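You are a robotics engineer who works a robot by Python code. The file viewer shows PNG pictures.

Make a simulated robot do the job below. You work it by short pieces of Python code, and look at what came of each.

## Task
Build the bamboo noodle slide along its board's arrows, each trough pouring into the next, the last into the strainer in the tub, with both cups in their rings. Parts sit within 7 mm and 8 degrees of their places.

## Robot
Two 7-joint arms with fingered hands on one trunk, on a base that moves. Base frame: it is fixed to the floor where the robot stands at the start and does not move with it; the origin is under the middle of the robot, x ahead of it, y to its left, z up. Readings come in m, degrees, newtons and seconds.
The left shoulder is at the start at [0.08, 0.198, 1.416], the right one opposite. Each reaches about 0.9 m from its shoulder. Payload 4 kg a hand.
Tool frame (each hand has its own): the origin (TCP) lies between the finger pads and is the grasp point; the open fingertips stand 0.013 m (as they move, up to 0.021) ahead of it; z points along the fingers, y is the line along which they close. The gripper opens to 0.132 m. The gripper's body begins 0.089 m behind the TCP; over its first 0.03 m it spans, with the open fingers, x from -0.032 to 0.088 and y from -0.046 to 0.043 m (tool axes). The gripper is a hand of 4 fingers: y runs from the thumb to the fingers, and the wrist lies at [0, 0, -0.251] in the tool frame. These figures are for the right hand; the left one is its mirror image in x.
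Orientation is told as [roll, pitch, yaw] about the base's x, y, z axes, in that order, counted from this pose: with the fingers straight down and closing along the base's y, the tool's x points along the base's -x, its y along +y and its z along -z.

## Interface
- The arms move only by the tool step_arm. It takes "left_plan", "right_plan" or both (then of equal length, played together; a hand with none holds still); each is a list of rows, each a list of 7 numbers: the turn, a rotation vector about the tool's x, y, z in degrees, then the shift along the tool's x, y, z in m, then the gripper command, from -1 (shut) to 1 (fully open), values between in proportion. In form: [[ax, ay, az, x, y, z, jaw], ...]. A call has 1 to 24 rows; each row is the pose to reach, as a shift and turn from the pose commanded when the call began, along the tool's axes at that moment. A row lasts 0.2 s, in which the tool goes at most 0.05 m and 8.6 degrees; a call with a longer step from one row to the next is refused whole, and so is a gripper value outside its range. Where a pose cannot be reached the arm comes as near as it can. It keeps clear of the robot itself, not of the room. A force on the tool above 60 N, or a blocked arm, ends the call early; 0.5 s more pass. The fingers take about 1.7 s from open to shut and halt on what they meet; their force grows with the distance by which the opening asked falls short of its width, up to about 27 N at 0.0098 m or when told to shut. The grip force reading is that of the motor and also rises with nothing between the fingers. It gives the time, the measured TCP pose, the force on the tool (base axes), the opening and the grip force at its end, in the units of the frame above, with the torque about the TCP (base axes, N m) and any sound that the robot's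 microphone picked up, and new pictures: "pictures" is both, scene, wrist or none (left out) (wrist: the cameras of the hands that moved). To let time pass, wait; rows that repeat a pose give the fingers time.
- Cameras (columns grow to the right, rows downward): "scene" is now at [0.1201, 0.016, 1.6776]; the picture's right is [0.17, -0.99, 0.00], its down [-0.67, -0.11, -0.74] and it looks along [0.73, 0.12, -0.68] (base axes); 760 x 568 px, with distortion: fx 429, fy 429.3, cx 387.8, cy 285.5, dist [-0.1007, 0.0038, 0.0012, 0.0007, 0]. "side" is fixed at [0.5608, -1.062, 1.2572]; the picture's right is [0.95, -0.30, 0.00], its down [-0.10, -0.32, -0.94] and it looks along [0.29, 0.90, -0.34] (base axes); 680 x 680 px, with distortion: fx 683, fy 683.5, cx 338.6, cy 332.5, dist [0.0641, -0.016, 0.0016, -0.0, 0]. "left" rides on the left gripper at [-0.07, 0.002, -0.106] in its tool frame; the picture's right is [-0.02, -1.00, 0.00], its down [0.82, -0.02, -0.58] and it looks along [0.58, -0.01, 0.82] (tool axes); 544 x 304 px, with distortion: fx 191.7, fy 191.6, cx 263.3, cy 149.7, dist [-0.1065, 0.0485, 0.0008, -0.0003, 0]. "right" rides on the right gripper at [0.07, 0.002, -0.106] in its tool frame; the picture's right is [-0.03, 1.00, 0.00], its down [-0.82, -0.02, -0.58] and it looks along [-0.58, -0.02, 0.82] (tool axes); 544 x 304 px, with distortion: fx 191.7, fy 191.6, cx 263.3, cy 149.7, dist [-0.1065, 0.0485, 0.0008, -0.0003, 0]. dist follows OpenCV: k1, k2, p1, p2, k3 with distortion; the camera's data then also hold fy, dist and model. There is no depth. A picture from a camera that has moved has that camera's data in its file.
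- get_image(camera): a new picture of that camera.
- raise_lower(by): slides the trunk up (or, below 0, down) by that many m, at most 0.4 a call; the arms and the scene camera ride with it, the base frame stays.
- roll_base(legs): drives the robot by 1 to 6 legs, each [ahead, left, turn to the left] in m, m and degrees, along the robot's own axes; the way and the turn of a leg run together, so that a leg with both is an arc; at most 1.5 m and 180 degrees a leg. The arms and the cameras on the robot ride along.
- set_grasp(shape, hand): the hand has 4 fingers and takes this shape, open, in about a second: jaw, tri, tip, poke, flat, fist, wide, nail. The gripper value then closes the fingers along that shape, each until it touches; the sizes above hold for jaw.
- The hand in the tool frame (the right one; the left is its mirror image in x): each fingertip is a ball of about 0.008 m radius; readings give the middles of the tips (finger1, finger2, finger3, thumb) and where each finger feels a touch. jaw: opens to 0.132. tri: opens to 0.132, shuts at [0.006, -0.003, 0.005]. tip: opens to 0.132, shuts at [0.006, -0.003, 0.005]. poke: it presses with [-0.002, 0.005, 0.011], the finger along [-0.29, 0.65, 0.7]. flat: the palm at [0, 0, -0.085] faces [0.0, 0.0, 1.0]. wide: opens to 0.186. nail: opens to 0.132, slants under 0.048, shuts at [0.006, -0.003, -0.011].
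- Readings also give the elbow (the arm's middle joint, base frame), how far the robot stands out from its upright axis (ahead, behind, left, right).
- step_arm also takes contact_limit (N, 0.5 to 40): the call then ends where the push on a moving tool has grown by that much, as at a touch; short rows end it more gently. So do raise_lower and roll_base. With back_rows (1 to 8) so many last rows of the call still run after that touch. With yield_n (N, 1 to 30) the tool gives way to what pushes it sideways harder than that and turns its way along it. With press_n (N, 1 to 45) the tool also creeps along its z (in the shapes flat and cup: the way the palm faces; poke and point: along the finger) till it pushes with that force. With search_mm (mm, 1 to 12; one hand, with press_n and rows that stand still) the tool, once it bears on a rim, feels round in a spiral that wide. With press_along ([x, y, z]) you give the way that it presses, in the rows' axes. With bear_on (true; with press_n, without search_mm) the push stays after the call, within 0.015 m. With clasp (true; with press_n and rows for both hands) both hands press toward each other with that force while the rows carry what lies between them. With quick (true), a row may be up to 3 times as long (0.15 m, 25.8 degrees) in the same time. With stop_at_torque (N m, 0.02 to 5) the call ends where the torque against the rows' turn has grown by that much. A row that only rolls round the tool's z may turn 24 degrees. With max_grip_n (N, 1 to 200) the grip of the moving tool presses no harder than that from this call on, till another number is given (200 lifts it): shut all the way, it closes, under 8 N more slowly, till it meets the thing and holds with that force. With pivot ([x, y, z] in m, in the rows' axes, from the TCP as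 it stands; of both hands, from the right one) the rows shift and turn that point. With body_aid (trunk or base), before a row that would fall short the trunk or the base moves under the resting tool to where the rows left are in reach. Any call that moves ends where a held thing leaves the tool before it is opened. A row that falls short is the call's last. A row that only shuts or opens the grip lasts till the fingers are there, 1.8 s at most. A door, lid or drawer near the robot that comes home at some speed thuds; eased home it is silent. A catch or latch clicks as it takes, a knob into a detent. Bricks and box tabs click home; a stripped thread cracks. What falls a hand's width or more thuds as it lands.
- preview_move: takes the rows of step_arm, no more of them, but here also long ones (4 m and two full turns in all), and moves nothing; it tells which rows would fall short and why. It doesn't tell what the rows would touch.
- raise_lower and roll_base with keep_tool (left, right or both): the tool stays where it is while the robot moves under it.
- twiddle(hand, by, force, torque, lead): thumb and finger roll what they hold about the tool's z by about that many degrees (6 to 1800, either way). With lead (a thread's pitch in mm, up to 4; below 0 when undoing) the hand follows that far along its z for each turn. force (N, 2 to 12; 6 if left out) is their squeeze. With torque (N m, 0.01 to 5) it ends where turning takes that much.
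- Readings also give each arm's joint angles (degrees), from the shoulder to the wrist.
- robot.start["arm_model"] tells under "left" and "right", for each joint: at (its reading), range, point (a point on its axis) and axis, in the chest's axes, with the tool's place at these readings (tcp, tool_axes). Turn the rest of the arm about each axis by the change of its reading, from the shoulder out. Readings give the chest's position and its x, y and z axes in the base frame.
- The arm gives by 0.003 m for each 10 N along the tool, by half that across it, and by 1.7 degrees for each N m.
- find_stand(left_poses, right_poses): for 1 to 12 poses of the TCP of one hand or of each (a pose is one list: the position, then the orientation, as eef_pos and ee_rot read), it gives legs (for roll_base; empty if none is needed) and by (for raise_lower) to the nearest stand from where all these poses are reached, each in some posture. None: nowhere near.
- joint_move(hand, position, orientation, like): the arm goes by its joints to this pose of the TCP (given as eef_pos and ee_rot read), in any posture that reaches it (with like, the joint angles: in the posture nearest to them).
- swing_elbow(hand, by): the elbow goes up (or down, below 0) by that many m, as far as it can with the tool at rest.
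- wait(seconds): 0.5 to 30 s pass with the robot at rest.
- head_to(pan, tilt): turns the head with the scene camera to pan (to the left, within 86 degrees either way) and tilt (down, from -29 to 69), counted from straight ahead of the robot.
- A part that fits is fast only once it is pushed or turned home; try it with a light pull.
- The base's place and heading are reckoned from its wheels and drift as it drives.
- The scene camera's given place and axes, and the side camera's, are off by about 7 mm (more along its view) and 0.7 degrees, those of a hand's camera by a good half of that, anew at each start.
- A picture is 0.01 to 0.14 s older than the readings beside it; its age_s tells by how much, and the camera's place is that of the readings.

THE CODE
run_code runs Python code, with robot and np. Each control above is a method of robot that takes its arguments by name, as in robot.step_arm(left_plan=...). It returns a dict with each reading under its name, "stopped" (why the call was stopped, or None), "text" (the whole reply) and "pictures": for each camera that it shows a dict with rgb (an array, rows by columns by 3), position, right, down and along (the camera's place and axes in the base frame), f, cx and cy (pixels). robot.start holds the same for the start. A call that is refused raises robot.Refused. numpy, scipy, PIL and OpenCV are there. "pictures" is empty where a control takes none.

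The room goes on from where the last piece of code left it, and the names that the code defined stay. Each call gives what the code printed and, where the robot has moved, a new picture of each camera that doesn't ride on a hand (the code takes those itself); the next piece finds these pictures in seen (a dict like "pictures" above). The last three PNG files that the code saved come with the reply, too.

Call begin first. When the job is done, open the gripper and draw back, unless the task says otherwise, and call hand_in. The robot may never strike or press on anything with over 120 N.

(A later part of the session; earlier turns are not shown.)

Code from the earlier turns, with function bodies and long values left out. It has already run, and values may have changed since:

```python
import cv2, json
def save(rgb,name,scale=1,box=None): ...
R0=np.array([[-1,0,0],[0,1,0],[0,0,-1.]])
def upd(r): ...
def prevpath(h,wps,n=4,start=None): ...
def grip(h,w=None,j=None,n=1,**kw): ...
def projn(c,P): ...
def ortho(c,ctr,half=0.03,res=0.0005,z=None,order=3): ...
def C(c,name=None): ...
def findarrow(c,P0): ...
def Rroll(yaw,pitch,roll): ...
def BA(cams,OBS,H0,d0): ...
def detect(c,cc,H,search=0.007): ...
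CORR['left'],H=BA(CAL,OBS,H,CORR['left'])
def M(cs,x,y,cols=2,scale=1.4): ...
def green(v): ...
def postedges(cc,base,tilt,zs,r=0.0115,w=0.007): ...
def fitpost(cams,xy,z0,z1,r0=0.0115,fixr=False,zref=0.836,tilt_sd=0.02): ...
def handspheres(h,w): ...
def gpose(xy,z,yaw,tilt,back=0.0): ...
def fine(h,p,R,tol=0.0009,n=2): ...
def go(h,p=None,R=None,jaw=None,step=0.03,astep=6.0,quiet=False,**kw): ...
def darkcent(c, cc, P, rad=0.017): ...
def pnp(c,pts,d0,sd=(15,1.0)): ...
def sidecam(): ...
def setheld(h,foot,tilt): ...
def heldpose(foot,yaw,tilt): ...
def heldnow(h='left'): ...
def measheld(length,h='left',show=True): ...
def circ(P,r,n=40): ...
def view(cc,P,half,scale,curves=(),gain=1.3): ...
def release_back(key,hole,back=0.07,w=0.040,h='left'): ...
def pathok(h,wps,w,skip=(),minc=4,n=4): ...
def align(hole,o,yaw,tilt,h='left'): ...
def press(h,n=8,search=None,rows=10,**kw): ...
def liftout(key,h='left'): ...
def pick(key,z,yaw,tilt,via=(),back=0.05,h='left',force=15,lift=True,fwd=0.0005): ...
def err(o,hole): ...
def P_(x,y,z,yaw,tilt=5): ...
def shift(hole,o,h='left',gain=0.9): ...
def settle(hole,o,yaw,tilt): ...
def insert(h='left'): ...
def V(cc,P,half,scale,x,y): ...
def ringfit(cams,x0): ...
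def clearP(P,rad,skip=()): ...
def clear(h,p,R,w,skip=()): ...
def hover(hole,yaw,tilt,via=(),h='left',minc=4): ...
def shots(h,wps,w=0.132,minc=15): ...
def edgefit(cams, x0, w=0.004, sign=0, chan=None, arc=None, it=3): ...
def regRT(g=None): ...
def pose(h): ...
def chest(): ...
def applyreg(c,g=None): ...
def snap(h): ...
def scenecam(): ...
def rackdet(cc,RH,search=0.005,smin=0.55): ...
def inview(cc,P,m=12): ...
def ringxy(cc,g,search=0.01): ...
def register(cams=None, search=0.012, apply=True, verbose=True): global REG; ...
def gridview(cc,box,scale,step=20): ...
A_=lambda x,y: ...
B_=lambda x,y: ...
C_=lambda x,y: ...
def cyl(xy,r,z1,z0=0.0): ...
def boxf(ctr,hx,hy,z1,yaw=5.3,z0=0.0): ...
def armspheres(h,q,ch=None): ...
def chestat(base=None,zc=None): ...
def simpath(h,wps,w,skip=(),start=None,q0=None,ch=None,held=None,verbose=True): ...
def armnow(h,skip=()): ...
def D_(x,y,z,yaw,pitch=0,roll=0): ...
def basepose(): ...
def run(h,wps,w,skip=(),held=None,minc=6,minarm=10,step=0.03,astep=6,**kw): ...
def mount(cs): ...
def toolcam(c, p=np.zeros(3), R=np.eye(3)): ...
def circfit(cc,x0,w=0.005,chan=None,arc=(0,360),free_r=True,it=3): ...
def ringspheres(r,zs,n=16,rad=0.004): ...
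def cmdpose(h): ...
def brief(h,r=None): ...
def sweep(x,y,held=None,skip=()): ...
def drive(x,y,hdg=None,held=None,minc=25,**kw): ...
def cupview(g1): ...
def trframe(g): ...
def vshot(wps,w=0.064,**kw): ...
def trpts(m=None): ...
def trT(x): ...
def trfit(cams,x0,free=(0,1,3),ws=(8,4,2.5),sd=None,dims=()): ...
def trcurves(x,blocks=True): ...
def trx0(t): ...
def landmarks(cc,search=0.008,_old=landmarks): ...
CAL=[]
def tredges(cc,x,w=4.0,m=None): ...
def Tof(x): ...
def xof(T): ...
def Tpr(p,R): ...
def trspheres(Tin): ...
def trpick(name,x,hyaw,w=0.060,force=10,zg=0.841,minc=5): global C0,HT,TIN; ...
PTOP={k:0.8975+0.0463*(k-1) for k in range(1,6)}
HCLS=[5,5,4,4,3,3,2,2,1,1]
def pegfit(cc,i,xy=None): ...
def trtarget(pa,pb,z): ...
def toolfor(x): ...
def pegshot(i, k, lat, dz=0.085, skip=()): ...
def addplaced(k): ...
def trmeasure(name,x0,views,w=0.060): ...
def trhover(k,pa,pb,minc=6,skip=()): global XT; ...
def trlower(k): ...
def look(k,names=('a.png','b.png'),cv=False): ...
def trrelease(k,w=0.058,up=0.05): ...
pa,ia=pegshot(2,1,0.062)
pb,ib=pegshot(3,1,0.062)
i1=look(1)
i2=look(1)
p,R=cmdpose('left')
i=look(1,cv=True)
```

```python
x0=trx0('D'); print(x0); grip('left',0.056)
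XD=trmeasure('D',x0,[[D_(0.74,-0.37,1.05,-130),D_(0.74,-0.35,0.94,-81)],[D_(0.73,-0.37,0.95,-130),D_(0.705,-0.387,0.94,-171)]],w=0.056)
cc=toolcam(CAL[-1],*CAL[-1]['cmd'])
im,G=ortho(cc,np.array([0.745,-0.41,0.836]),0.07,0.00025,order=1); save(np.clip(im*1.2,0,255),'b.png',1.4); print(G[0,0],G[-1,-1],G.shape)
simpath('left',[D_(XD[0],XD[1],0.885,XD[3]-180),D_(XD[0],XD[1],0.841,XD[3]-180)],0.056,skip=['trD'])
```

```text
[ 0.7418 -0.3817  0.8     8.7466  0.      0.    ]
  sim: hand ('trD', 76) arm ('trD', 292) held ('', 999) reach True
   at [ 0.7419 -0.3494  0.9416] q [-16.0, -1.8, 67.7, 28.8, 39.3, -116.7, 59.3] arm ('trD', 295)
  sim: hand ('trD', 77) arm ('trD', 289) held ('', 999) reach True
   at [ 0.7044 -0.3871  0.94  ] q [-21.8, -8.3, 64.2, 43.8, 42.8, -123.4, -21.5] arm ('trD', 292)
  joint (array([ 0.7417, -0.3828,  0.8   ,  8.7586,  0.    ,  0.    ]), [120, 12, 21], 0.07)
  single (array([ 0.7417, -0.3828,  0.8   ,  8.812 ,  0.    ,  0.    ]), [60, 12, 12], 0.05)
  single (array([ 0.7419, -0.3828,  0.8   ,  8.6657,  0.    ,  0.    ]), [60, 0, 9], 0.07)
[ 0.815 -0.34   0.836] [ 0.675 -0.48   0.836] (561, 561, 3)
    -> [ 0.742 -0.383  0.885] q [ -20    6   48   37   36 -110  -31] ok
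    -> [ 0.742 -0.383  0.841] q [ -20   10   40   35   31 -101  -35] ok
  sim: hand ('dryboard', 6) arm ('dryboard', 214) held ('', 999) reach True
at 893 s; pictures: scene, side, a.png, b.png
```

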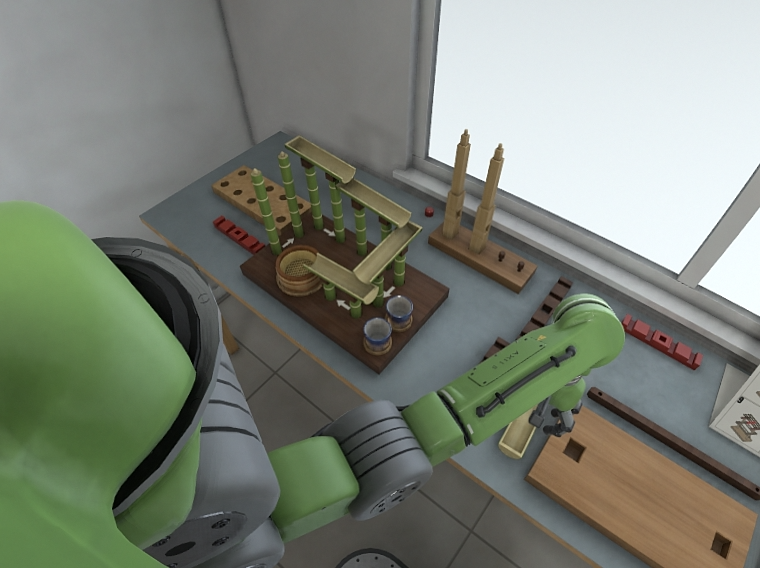

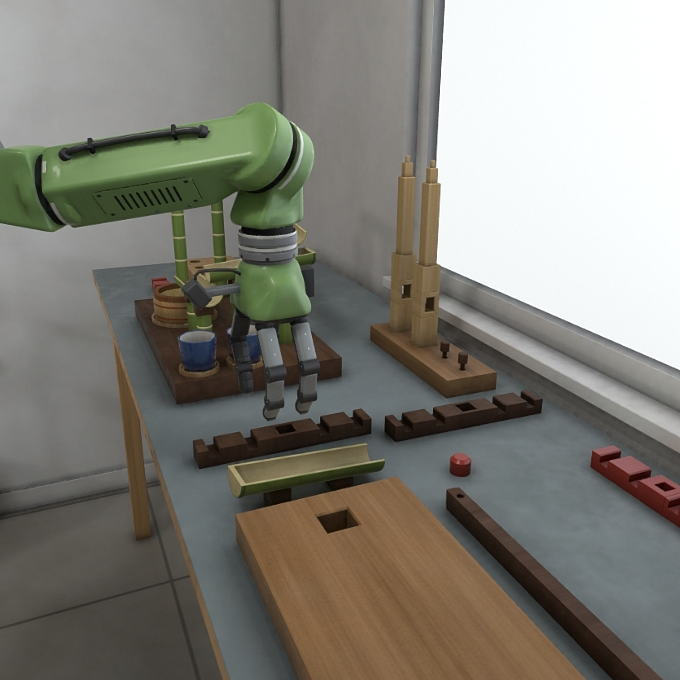

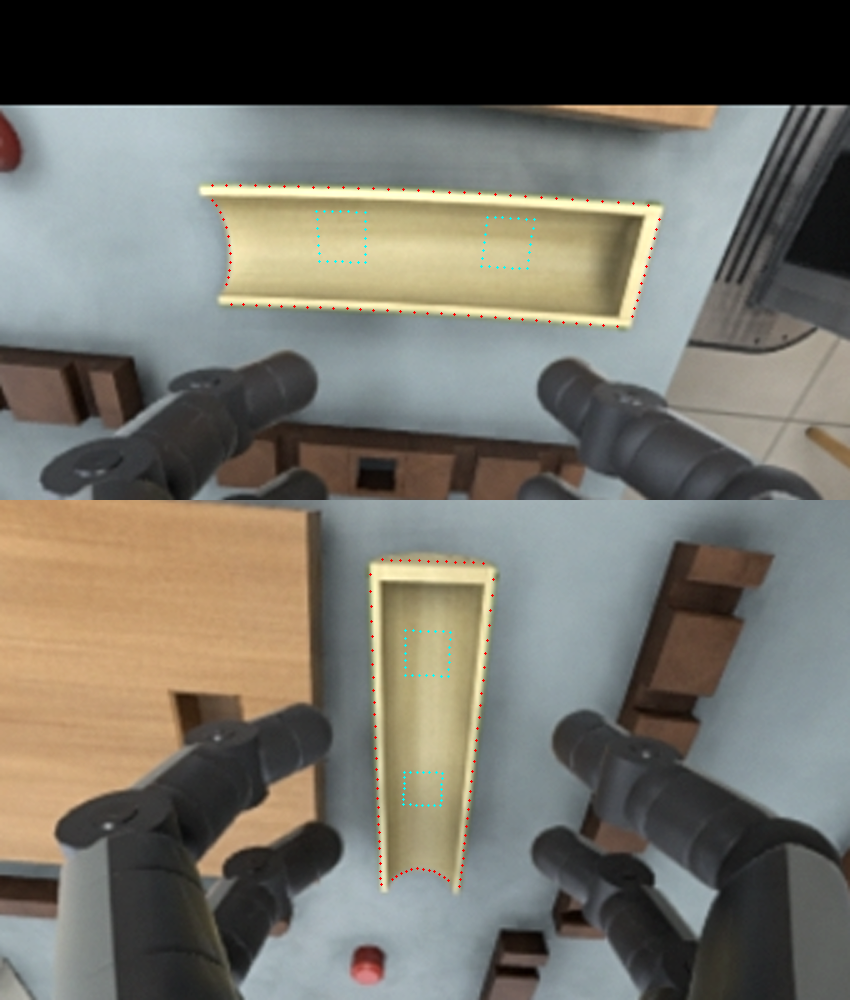

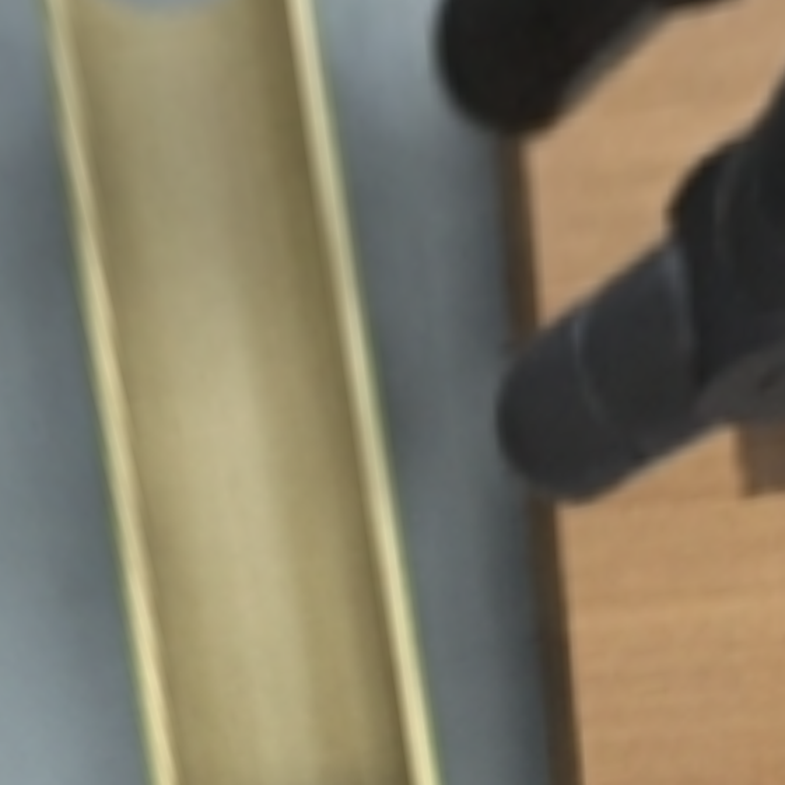

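```python
xd=XD.copy(); xd[:2]=[0.7418,-0.3832]
trpick('D',xd,xd[3]-180,w=0.056,minc=4)
```

```text
sim: hand ('dryboard', 39) arm ('dryboard', 257) held ('', 999) reach True
   at [ 0.7426 -0.3819  0.8873] q [-19.8, 4.8, 49.0, 37.2, 36.1, -110.6, -30.8] arm ('dryboard', 259)
  sim: hand ('dryboard', 6) arm ('dryboard', 214) held ('', 999) reach True
   at [ 0.7415 -0.3837  0.8416] q [-20.0, 9.0, 40.6, 34.6, 31.6, -101.3, -35.1] arm ('dryboard', 214)
left pos [ 0.7416 -0.3836  0.8418] rot [   0.2    0.  -171.3] F [0.1, 0.3, -0.5] T [0.0, -0.01, 0.0] w 0.0406 g 9.9 stop: 
   [[-0.0181, 0.0282, 0.005], [0.0183, 0.028, 0.0053], [0.0174, -0.028, 0.005], [-0.0194, -0.0276, 0.0051]] [[-0.0184, 0.0222, 0.0038], [0.0179, 0.0235, 0.004], [0.0191, -0.0226, 0.0036], [-0.0172, -0.0225, 0.0043]]
   cmd [ 0.7417 -0.3834  0.8412] meas [ 0.7416 -0.3836  0.8418]
   on table (z fixed) (array([ 0.7458, -0.3816,  0.8   ,  9.0728,  0.    ,  0.    ]), [58, 0, 8], 0.2)
   free (array([ 0.7452, -0.3822,  0.801 ,  9.1368,  0.2448, -0.6854]), [58, 0, 8], 0.11)
   [0.08, -0.18, -0.43] [[-0.0176, 0.0228, 0.0046], [0.0185, 0.024, 0.0041], [0.0186, -0.0233, 0.004], [-0.0179, -0.022, 0.0043]]
   lifted (array([ 0.7458, -0.3831,  0.8008,  9.2703,  0.1804, -2.2686]), [58, 0, 7], 0.12) change [ 0.6 -0.9 -0.2  0.1 -0.1 -1.6]
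   along-axis disagreement mm -4.3
   in hand [  -0.0026   -0.0005   -0.0413 -179.5772   -0.0806   -1.0385]
at 901 s; pictures: scene, side, a.png
```

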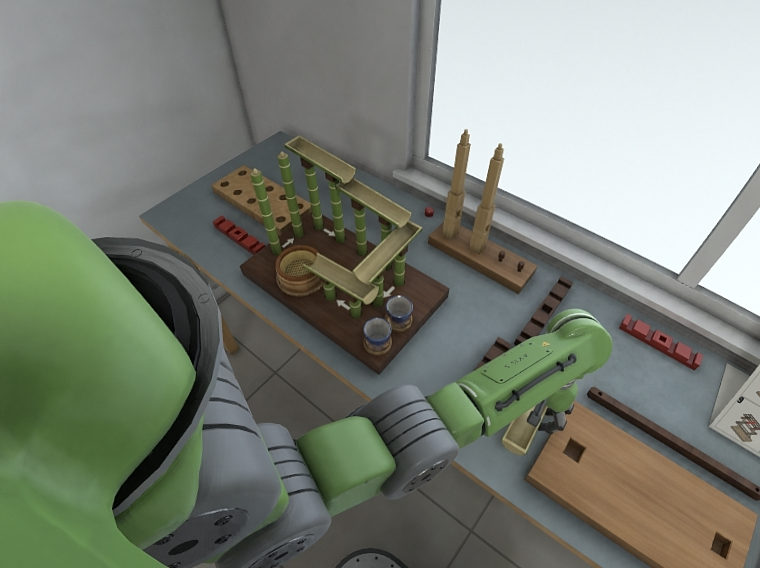

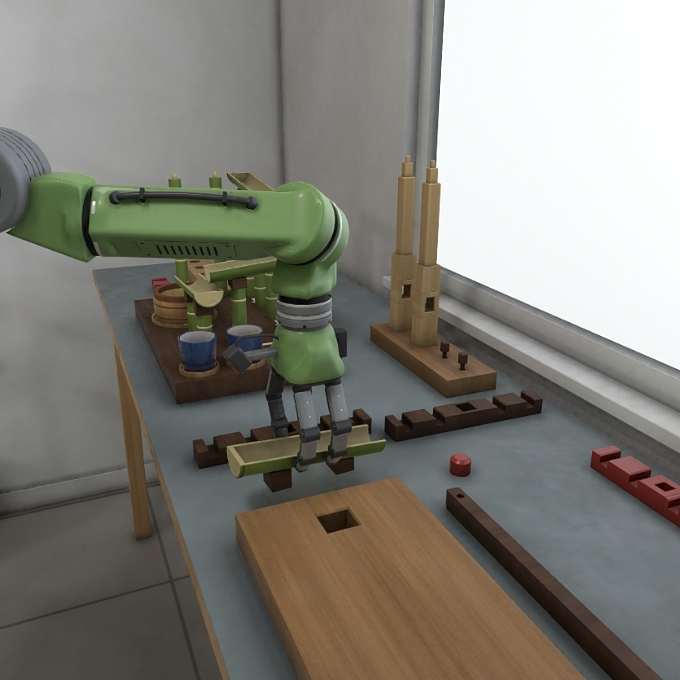

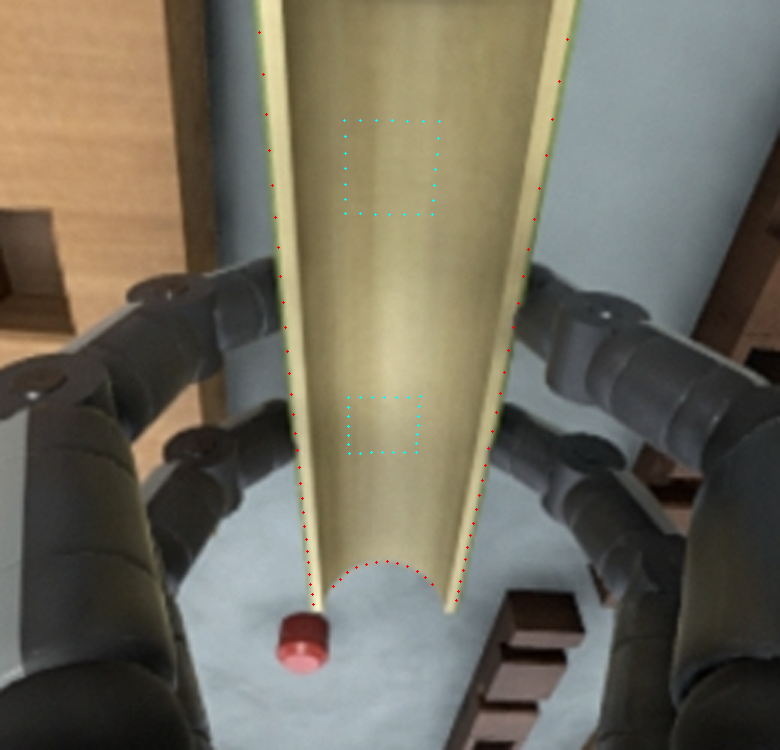

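```python
c1=snap('left'); a=C0['rgb'].astype(np.float32); b=c1['rgb'].astype(np.float32)
box=(190,0,340,240)
ov=np.dstack([a[...,0],b[...,0],b[...,0]])
save(np.hstack([cv2.resize(i[box[1]:box[3],box[0]:box[2]],None,fx=3.5,fy=3.5,interpolation=cv2.INTER_CUBIC).clip(0,255) for i in (a,b,ov)]),'a.png')
# subpixel rim ridge positions
def ridge(im,row,c0,c1_):
    s=im[row-2:row+3,c0:c1_,0].mean(0); j=s.argmax(); j=np.clip(j,1,len(s)-2); return c0+j+0.5*(s[j-1]-s[j+1])/(s[j-1]-2*s[j]+s[j+1])
p,R=cmdpose('left'); cc=toolcam(c1,p,R); xh=xof(Tpr(p,R)@TIN); t,Rt=trT(xh)
for u in (-0.06,-0.03,0,0.03,0.06,0.08):
    o=[]
    for v in (0.0215,-0.0215):
        q=projn(cc,t+Rt@[u,v,0.042-0.0875*u]); r_=int(round(q[1])); c_=int(round(q[0]))
        o.append(round(ridge(b,r_,c_-5,c_+6)-ridge(a,r_,c_-5,c_+6),2))
    print(u,o)
```

```text
-0.06 [np.float64(-0.03), np.float64(0.03)]
-0.03 [np.float64(0.02), np.float64(0.15)]
0 [np.float64(0.05), np.float64(-0.02)]
0.03 [np.float64(-0.01), np.float64(0.06)]
0.06 [np.float64(-0.03), np.float64(-0.02)]
0.08 [np.float64(0.01), np.float64(-0.0)]
at 901 s; pictures: a.png
```

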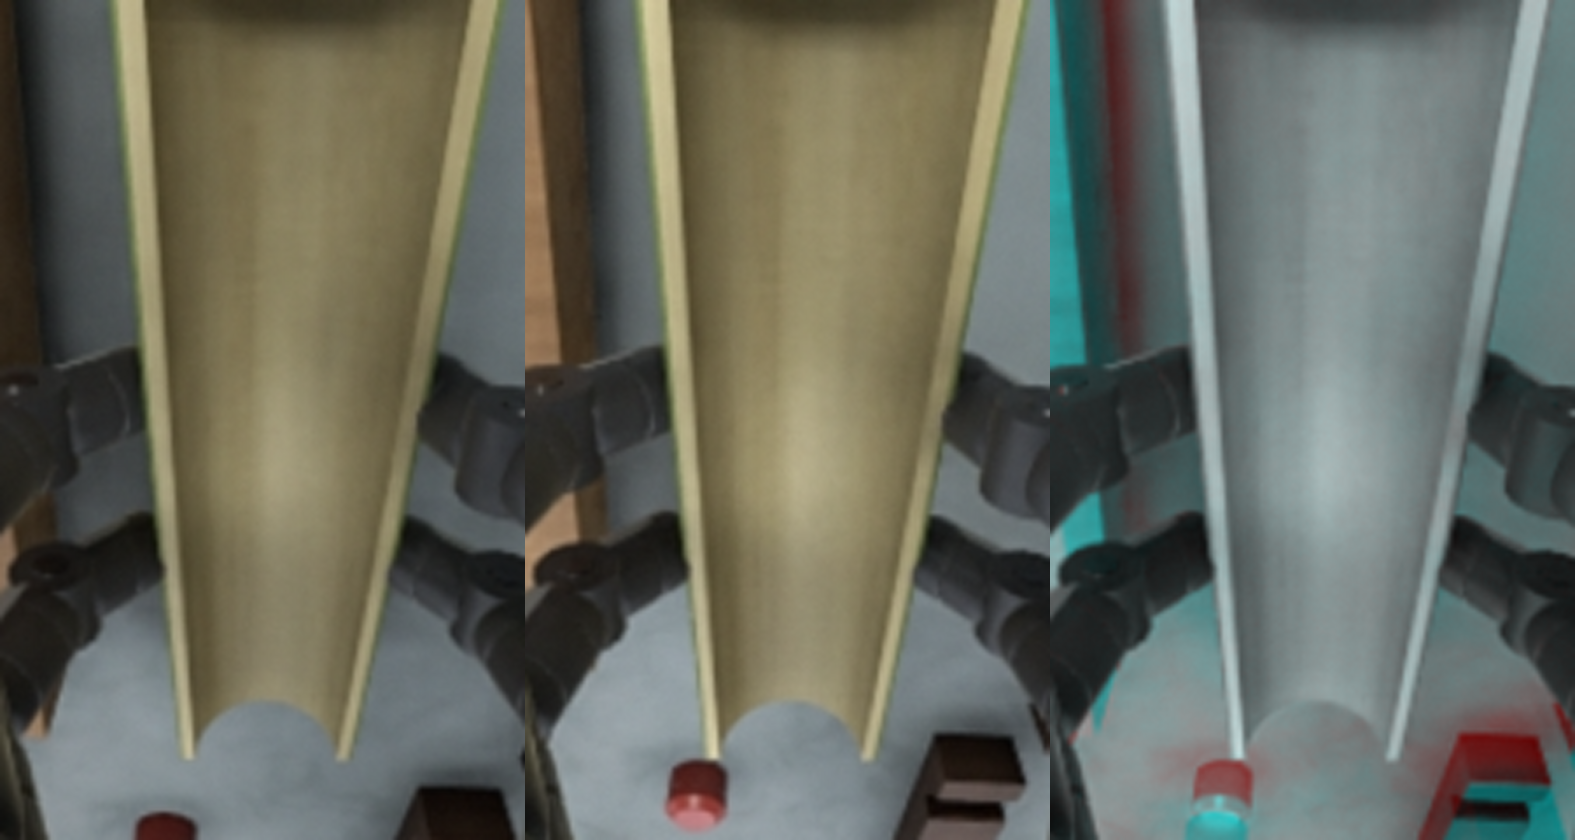

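```python
p,R=cmdpose('left')
TIN=np.linalg.inv(Tpr(np.array([0.7417,-0.3834,0.8412]),R))@Tof(np.array([0.7436,-0.3819,0.8,9.07,0,0])); HT=trspheres(TIN); print(xof(Tpr(np.zeros(3),R0)@TIN))
run('left',[(np.r_[p[:2],0.93],R),D_(0.745,-0.36,1.17,-174)],0.045,held=HT,minc=5)
drive(0.17,0.07,held=HT); upd(robot.head_to(pan=10,tilt=55)); register(); print(basepose(),pose('left')[0],chest()[0]); brief('left')
c=snap('left'); b=c['rgb'].astype(np.float32); ov=np.dstack([a[...,0],b[...,0],b[...,0]]); save(ov,'b.png',2)
```

```text
[  -0.0021   -0.0013   -0.0412 -179.6284   -0.0235    0.1154]
  sim: hand ('dryboard', 38) arm ('dryboard', 254) held ('dryboard', 39) reach True
   at [ 0.7443 -0.36    1.1706] q [-17.3, 10.7, 94.1, 11.3, 67.9, -157.1, -3.9] arm ('wall', 417)
  sweep clearance ('pl1', 71)
base [0.1665 0.065  4.7149] chest z 1.4063 stop: None
register ['r0', 'r1', 'r2', 'r5', 'a1', 'a2', 'a4'] shift mm [2.7 5.9] deg 0.24 rms px 0.18
[0.1701 0.0686 4.953 ] [0.7    0.1725 1.1685] [0.1742 0.0692 1.4067]
left pos [0.7    0.1725 1.1685] rot [  -0.1    0.  -174.1] F [0.3, -0.2, 0.6] T [-0.02, 0.0, 0.02] w 0.0409 g 10.5 stop:
at 909 s; pictures: scene, side, b.png
```

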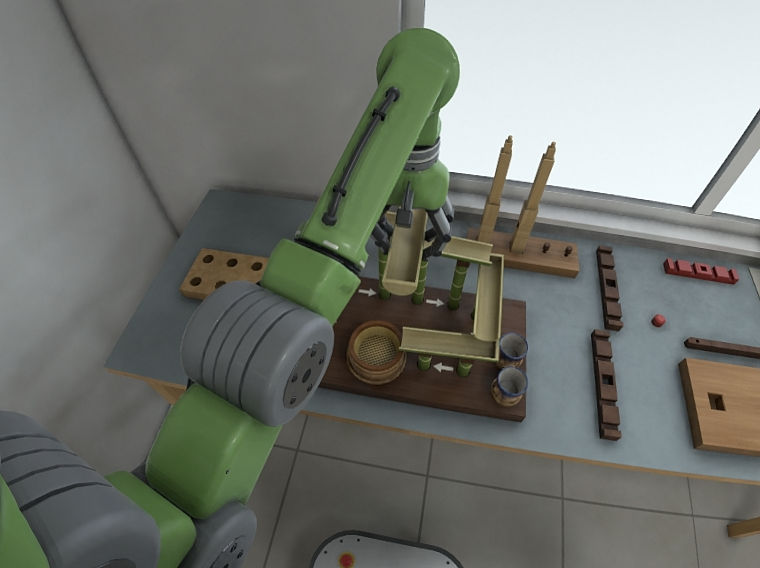

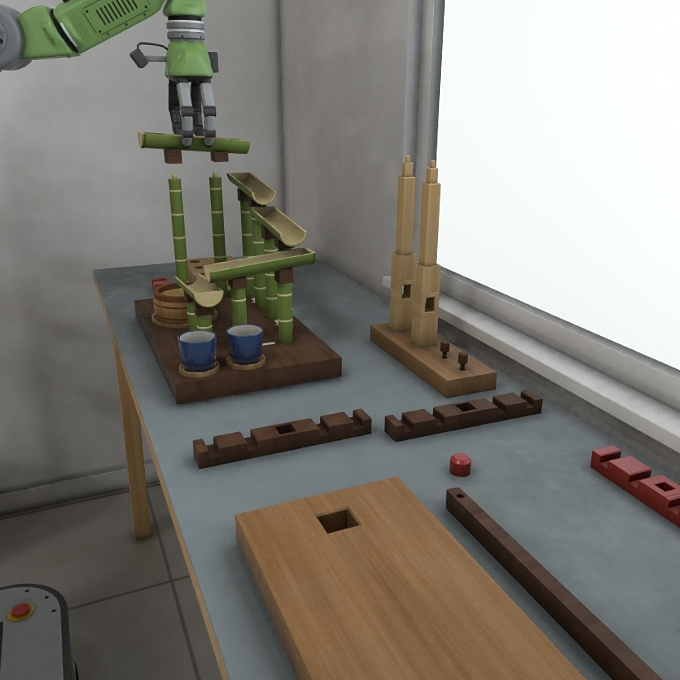

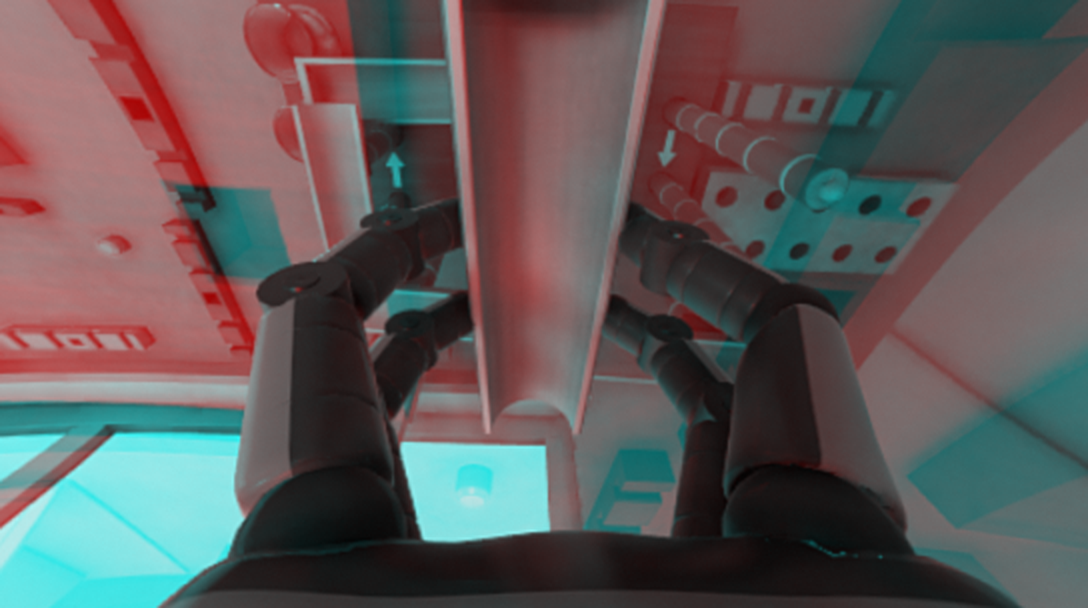

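```python
pa,ia=pegshot(0,0,-0.064); pb,ib=pegshot(1,0,-0.064)
print(pa,pb,np.linalg.norm(pa[:2]-pb[:2])); save(np.hstack([ia,ib]),'a.png')
```

```text
sim: hand ('B5', 66) arm ('B5', 246) held ('pl1', 53) reach True
   at [0.7137 0.2702 1.1691] q [-5.4, 11.7, 91.9, 12.8, 69.1, -158.4, -15.4] arm ('B5', 248)
  peg 1 (array([0.6717, 0.3348, 1.0827, 0.0111]), 0.27, 0.56) d mm [-2.4  6.3] | by camera reading [-1.7  7.2]
  sim: hand ('F4', 65) arm ('B5', 224) held ('pl1', 47) reach True
   at [0.7935 0.2761 1.1683] q [-4.6, 37.2, 61.2, 15.1, 61.9, -149.9, -24.0] arm ('B5', 227)
  peg 2 (array([0.758 , 0.3287, 1.0827, 0.0117]), 0.18, 0.54) d mm [ 4.7 -7.1] | by camera reading [ 6.8 -7. ]
[0.6717 0.3348 1.0827 0.0111] [0.758  0.3287 1.0827 0.0117] 0.08654773746787273
at 912 s; pictures: scene, side, a.png
```

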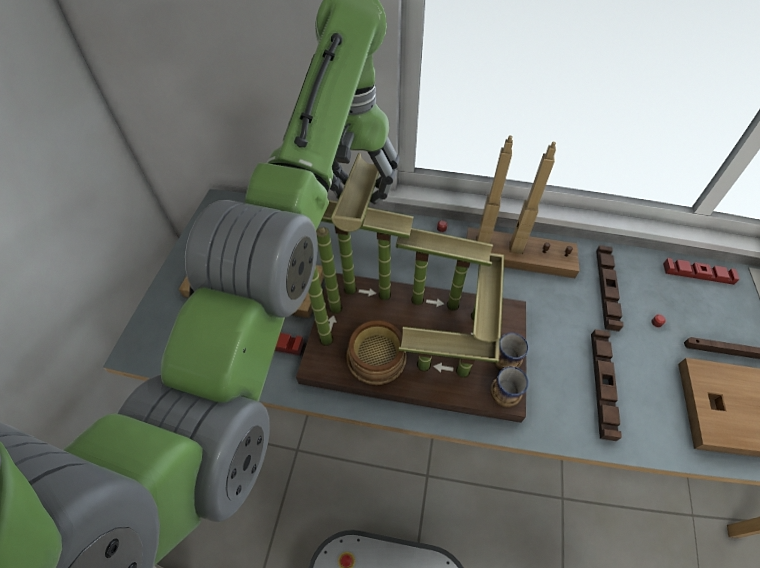

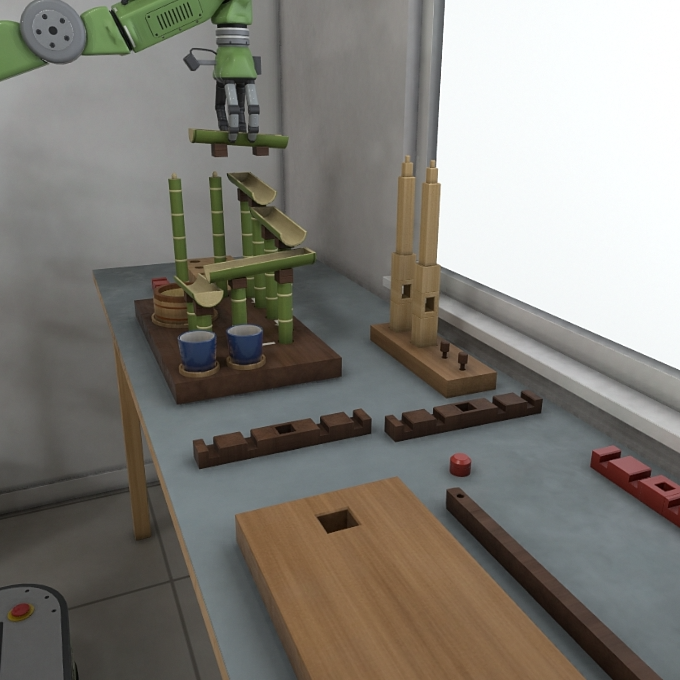

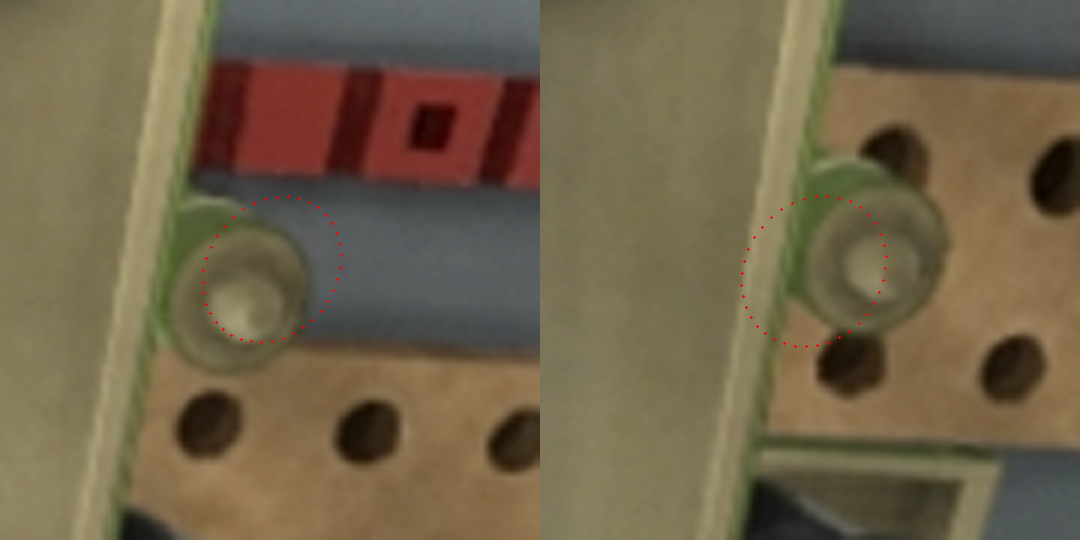

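```python
def pegfit2(cc,i):
    P=np.r_[H[i][:2],PTOP[HCLS[i]]]; res=0.0002
    im,G=ortho(cc,P,0.022,res,order=3); im=im.astype(np.float32); g=(im[...,1]-0.5*(im[...,0]+im[...,2]))/(im.mean(2)+20)-0.6*im.mean(2)/255
    n=75; yy,xx=np.mgrid[-n:n+1,-n:n+1]; rr=np.hypot(xx,yy)*res
    k=np.exp(-((rr-0.0121)/0.0007)**2); k/=k.sum(); k2=np.exp(-((rr-0.0100)/0.0007)**2); k2/=k2.sum()
    sc=cv2.matchTemplate(g.astype(np.float32),(k-k2).astype(np.float32),cv2.TM_CCORR); a,c_=np.unravel_index(sc.argmax(),sc.shape); return np.r_[G[a+n,c_+n],0.0116]
PC={}
def pegshot2(i,k,lat):
    pegshot(i,k,lat); c=snap('left'); cc=toolcam(c,*cmdpose('left')); PC[i]=cc; f=pegfit2(cc,i); print('   ring fit',f,'d mm',np.round((f[:2]-H[i][:2])*1000,1))
    return f,view(cc,f[:3],(40,40),8,[(circ(f[:3],0.0118),(255,0,0)),(f[:3]+[0,0,0.012],(0,0,255))])
pb,ib=pegshot2(1,0,-0.068); pa,ia=pegshot2(0,0,-0.068)
print(pa,pb,np.linalg.norm(pa[:2]-pb[:2])); save(np.hstack([ia,ib]),'a.png')
```

```text
sim: hand ('F4', 67) arm ('B5', 226) held ('pl1', 47) reach True
   at [0.7946 0.2735 1.1682] q [-5.0, 37.0, 60.9, 15.5, 61.4, -149.4, -24.0] arm ('B5', 227)
  peg 2 (array([0.751 , 0.3424, 1.0827, 0.0099]), 0.11, 0.59) d mm [-2.3  6.7] | by camera reading [-2.7  6.4]
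   ring fit [0.7553 0.3382 1.0827 0.0116] d mm [2.  2.4]
  sim: hand ('F4', 66) arm ('B5', 232) held ('pl1', 47) reach True
   at [0.7155 0.2641 1.1663] q [-6.0, 11.5, 92.1, 12.6, 66.8, -155.7, -17.1] arm ('B5', 250)
  peg 1 (array([0.6707, 0.3331, 1.0827, 0.0103]), 0.31, 0.73) d mm [-3.3  4.6] | by camera reading [-1.7  4.4]
   ring fit [0.6757 0.3311 1.0827 0.0116] d mm [1.6 2.6]
[0.6757 0.3311 1.0827 0.0116] [0.7553 0.3382 1.0827 0.0116] 0.0799432913389682
at 915 s; pictures: scene, side, a.png
```

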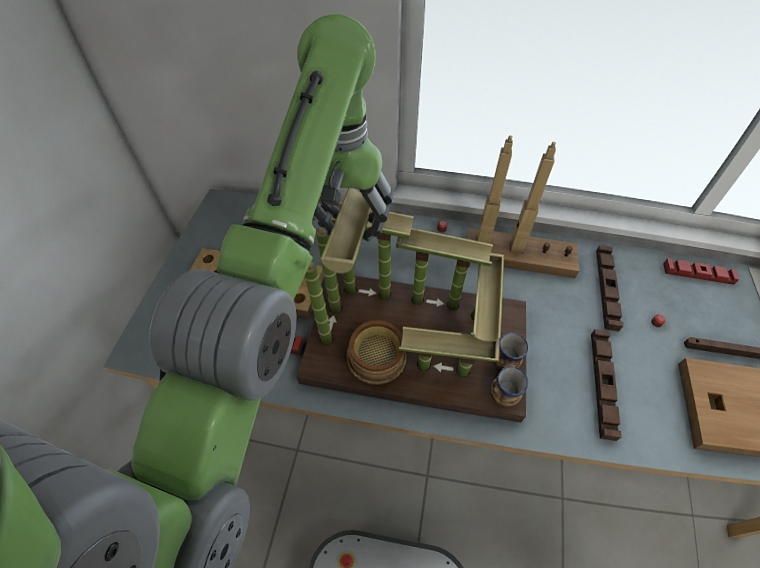

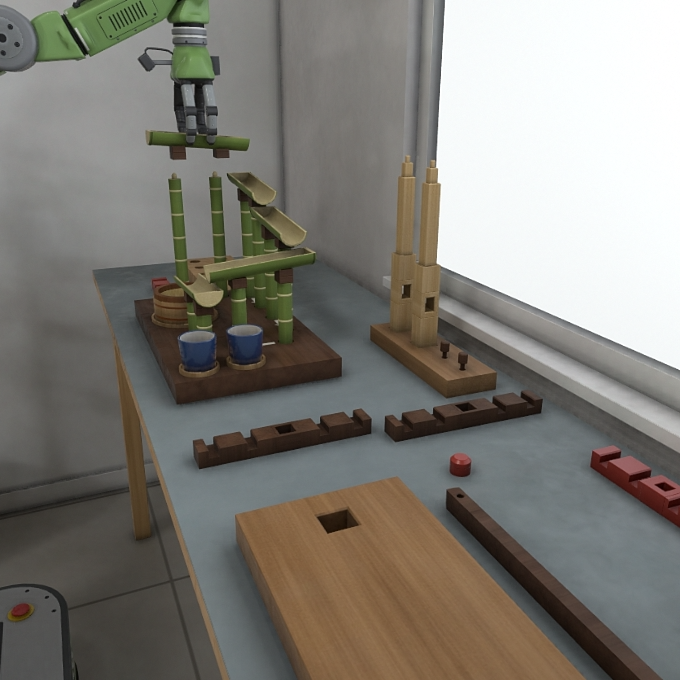

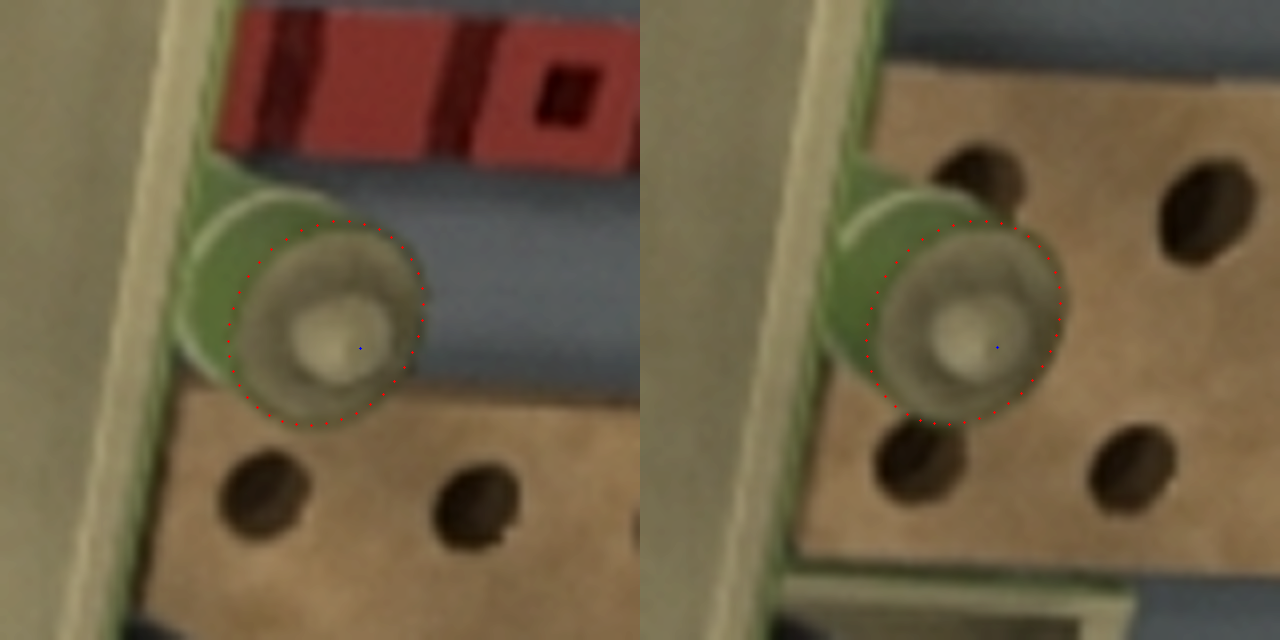

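```python
pa[1]+=0.0004; pb[1]+=0.0005
trhover(0,pa,pb); i1=look(0); trlower(0); i2=look(0)
save(np.hstack([i1[0],i2[0]]),'a.png'); save(np.hstack([i1[1],i2[1]]),'b.png')
```

```text
sim: hand ('B5', 61) arm ('B5', 242) held ('B5', 31) reach True
   at [0.7128 0.3347 1.1659] q [2.3, 12.1, 91.2, 12.8, 68.0, -156.9, -24.3] arm ('B5', 243)
  sim: hand ('pl1', 65) arm ('pl1', 268) held ('pl1', 25) reach True
   at [0.714  0.334  1.1415] q [2.2, 9.2, 87.8, 18.1, 65.1, -153.8, -27.5] arm ('pl1', 269)
left pos [0.7141 0.3336 1.1418] rot [   0.     0.  -175.4] F [-0.3, -0.7, -0.8] T [0.0, 0.01, 0.03] w 0.0409 g 9.6 stop: 
  want [0.7135 0.3337 1.1419]
left pos [0.7143 0.3322 1.1216] rot [   0.     0.  -175.4] F [-0.1, -0.3, 2.1] T [0.02, 0.0, 0.01] w 0.0409 g 9.7 stop: stopped in row 14 (left hand): the force on the tool changed by as muc
   err mm [ 0.8 -1.5  0.7] deg 0.24
[-0.26, -0.02, 1.47]
left pos [0.7142 0.3322 1.1216] rot [   0.     0.  -175.4] F [-0.2, 0.6, 1.8] T [0.01, -0.04, 0.03] w 0.0409 g 10.3 stop: 
frame [0.7162 0.3336 1.0804] want z 1.0827
at 922 s; pictures: scene, side, a.png, b.png
```

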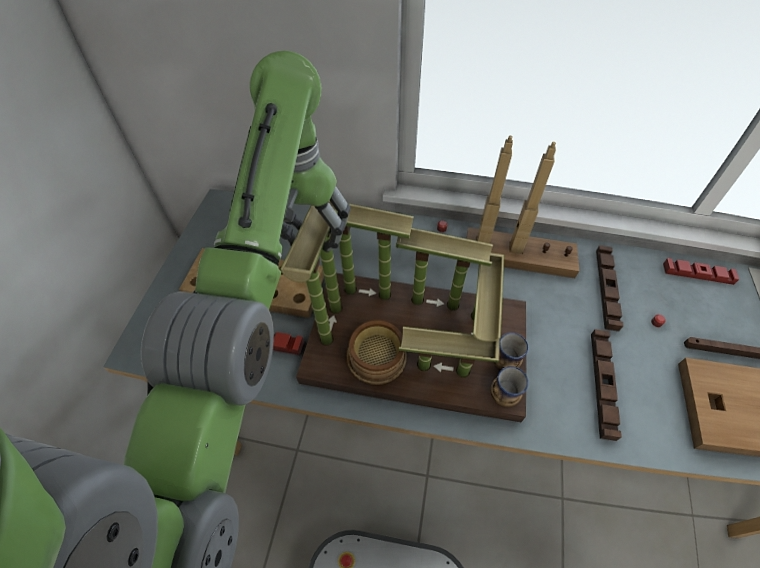

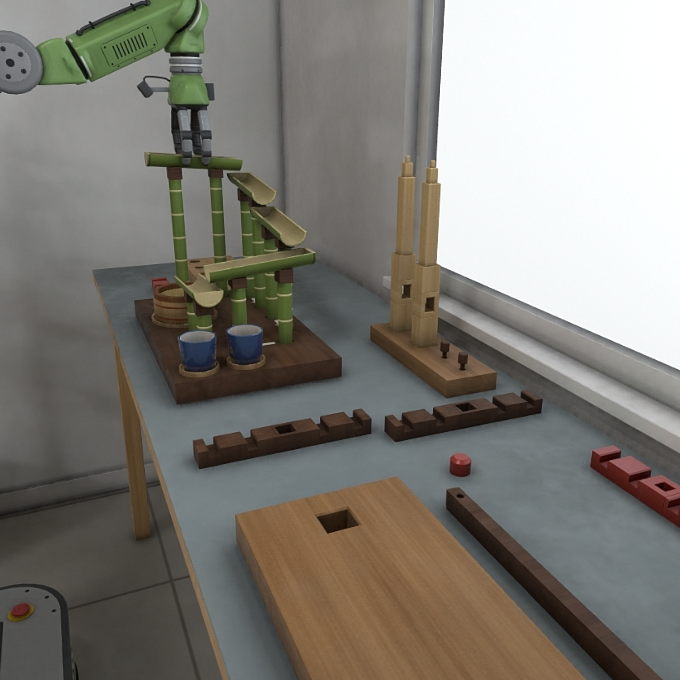

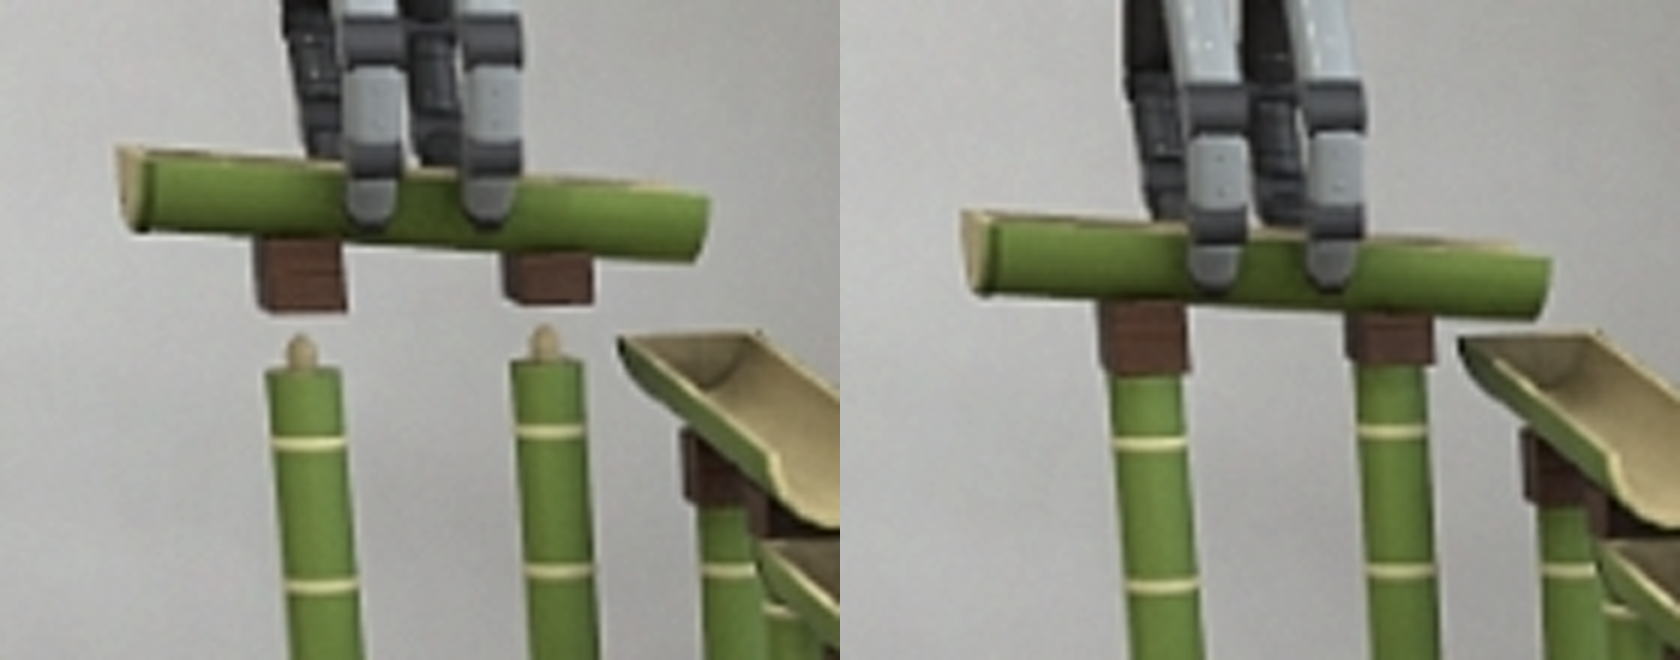

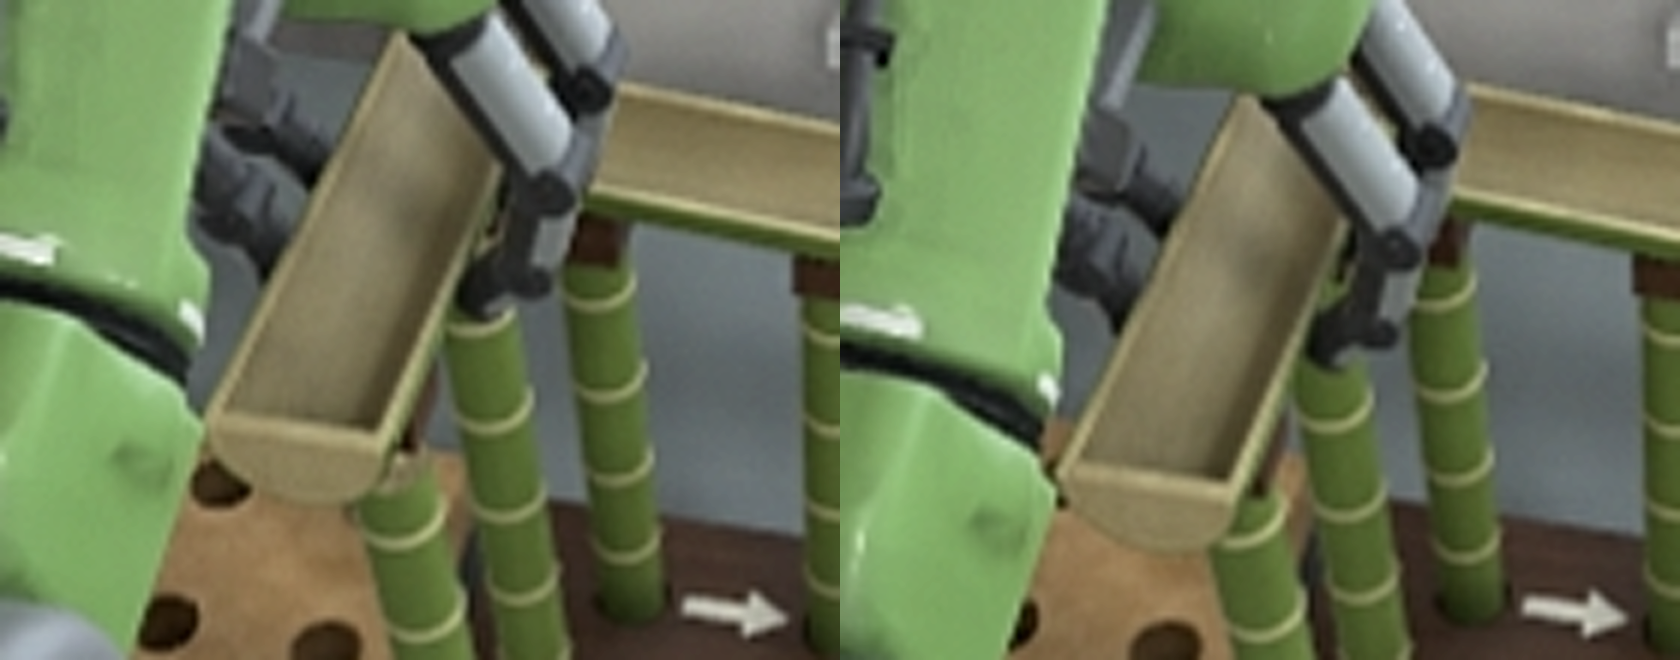

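```python
trrelease(0,up=0.055)
p,R=cmdpose('left'); print(p)
c=snap('left'); save(c['rgb'],'b.png',2)
for wps in ([D_(0.71,0.42,1.178,-175),D_(0.66,0.52,1.178,-175)],):
    simpath('left',wps,0.058); print(prevpath('left',wps,n=4))
```

```text
left pos [0.7128 0.3341 1.1218] rot [   0.     0.  -175.4] F [-0.3, -0.2, -0.5] T [0.01, 0.0, 0.0] w 0.0575 g 0.1 stop: 
left pos [0.7133 0.3343 1.1776] rot [   0.     0.  -175.3] F [-0.1, -0.1, -0.2] T [0.03, 0.03, 0.03] w 0.0574 g 0.0 stop: 
   err mm [0.5 0.2 0.8] deg 0.1
[0.7129 0.3342 1.1771]
    -> [0.71  0.42  1.178] q [  12   19   86   12   69 -158  -33] ok
    -> [0.66  0.52  1.178] q [  25   17   87   14   73 -162  -43] ok
  sim: hand ('pl0', 38) arm ('pl0', 199) held ('', 999) reach True
every row is in reach
at 927 s; pictures: scene, side, a.png, b.png
```

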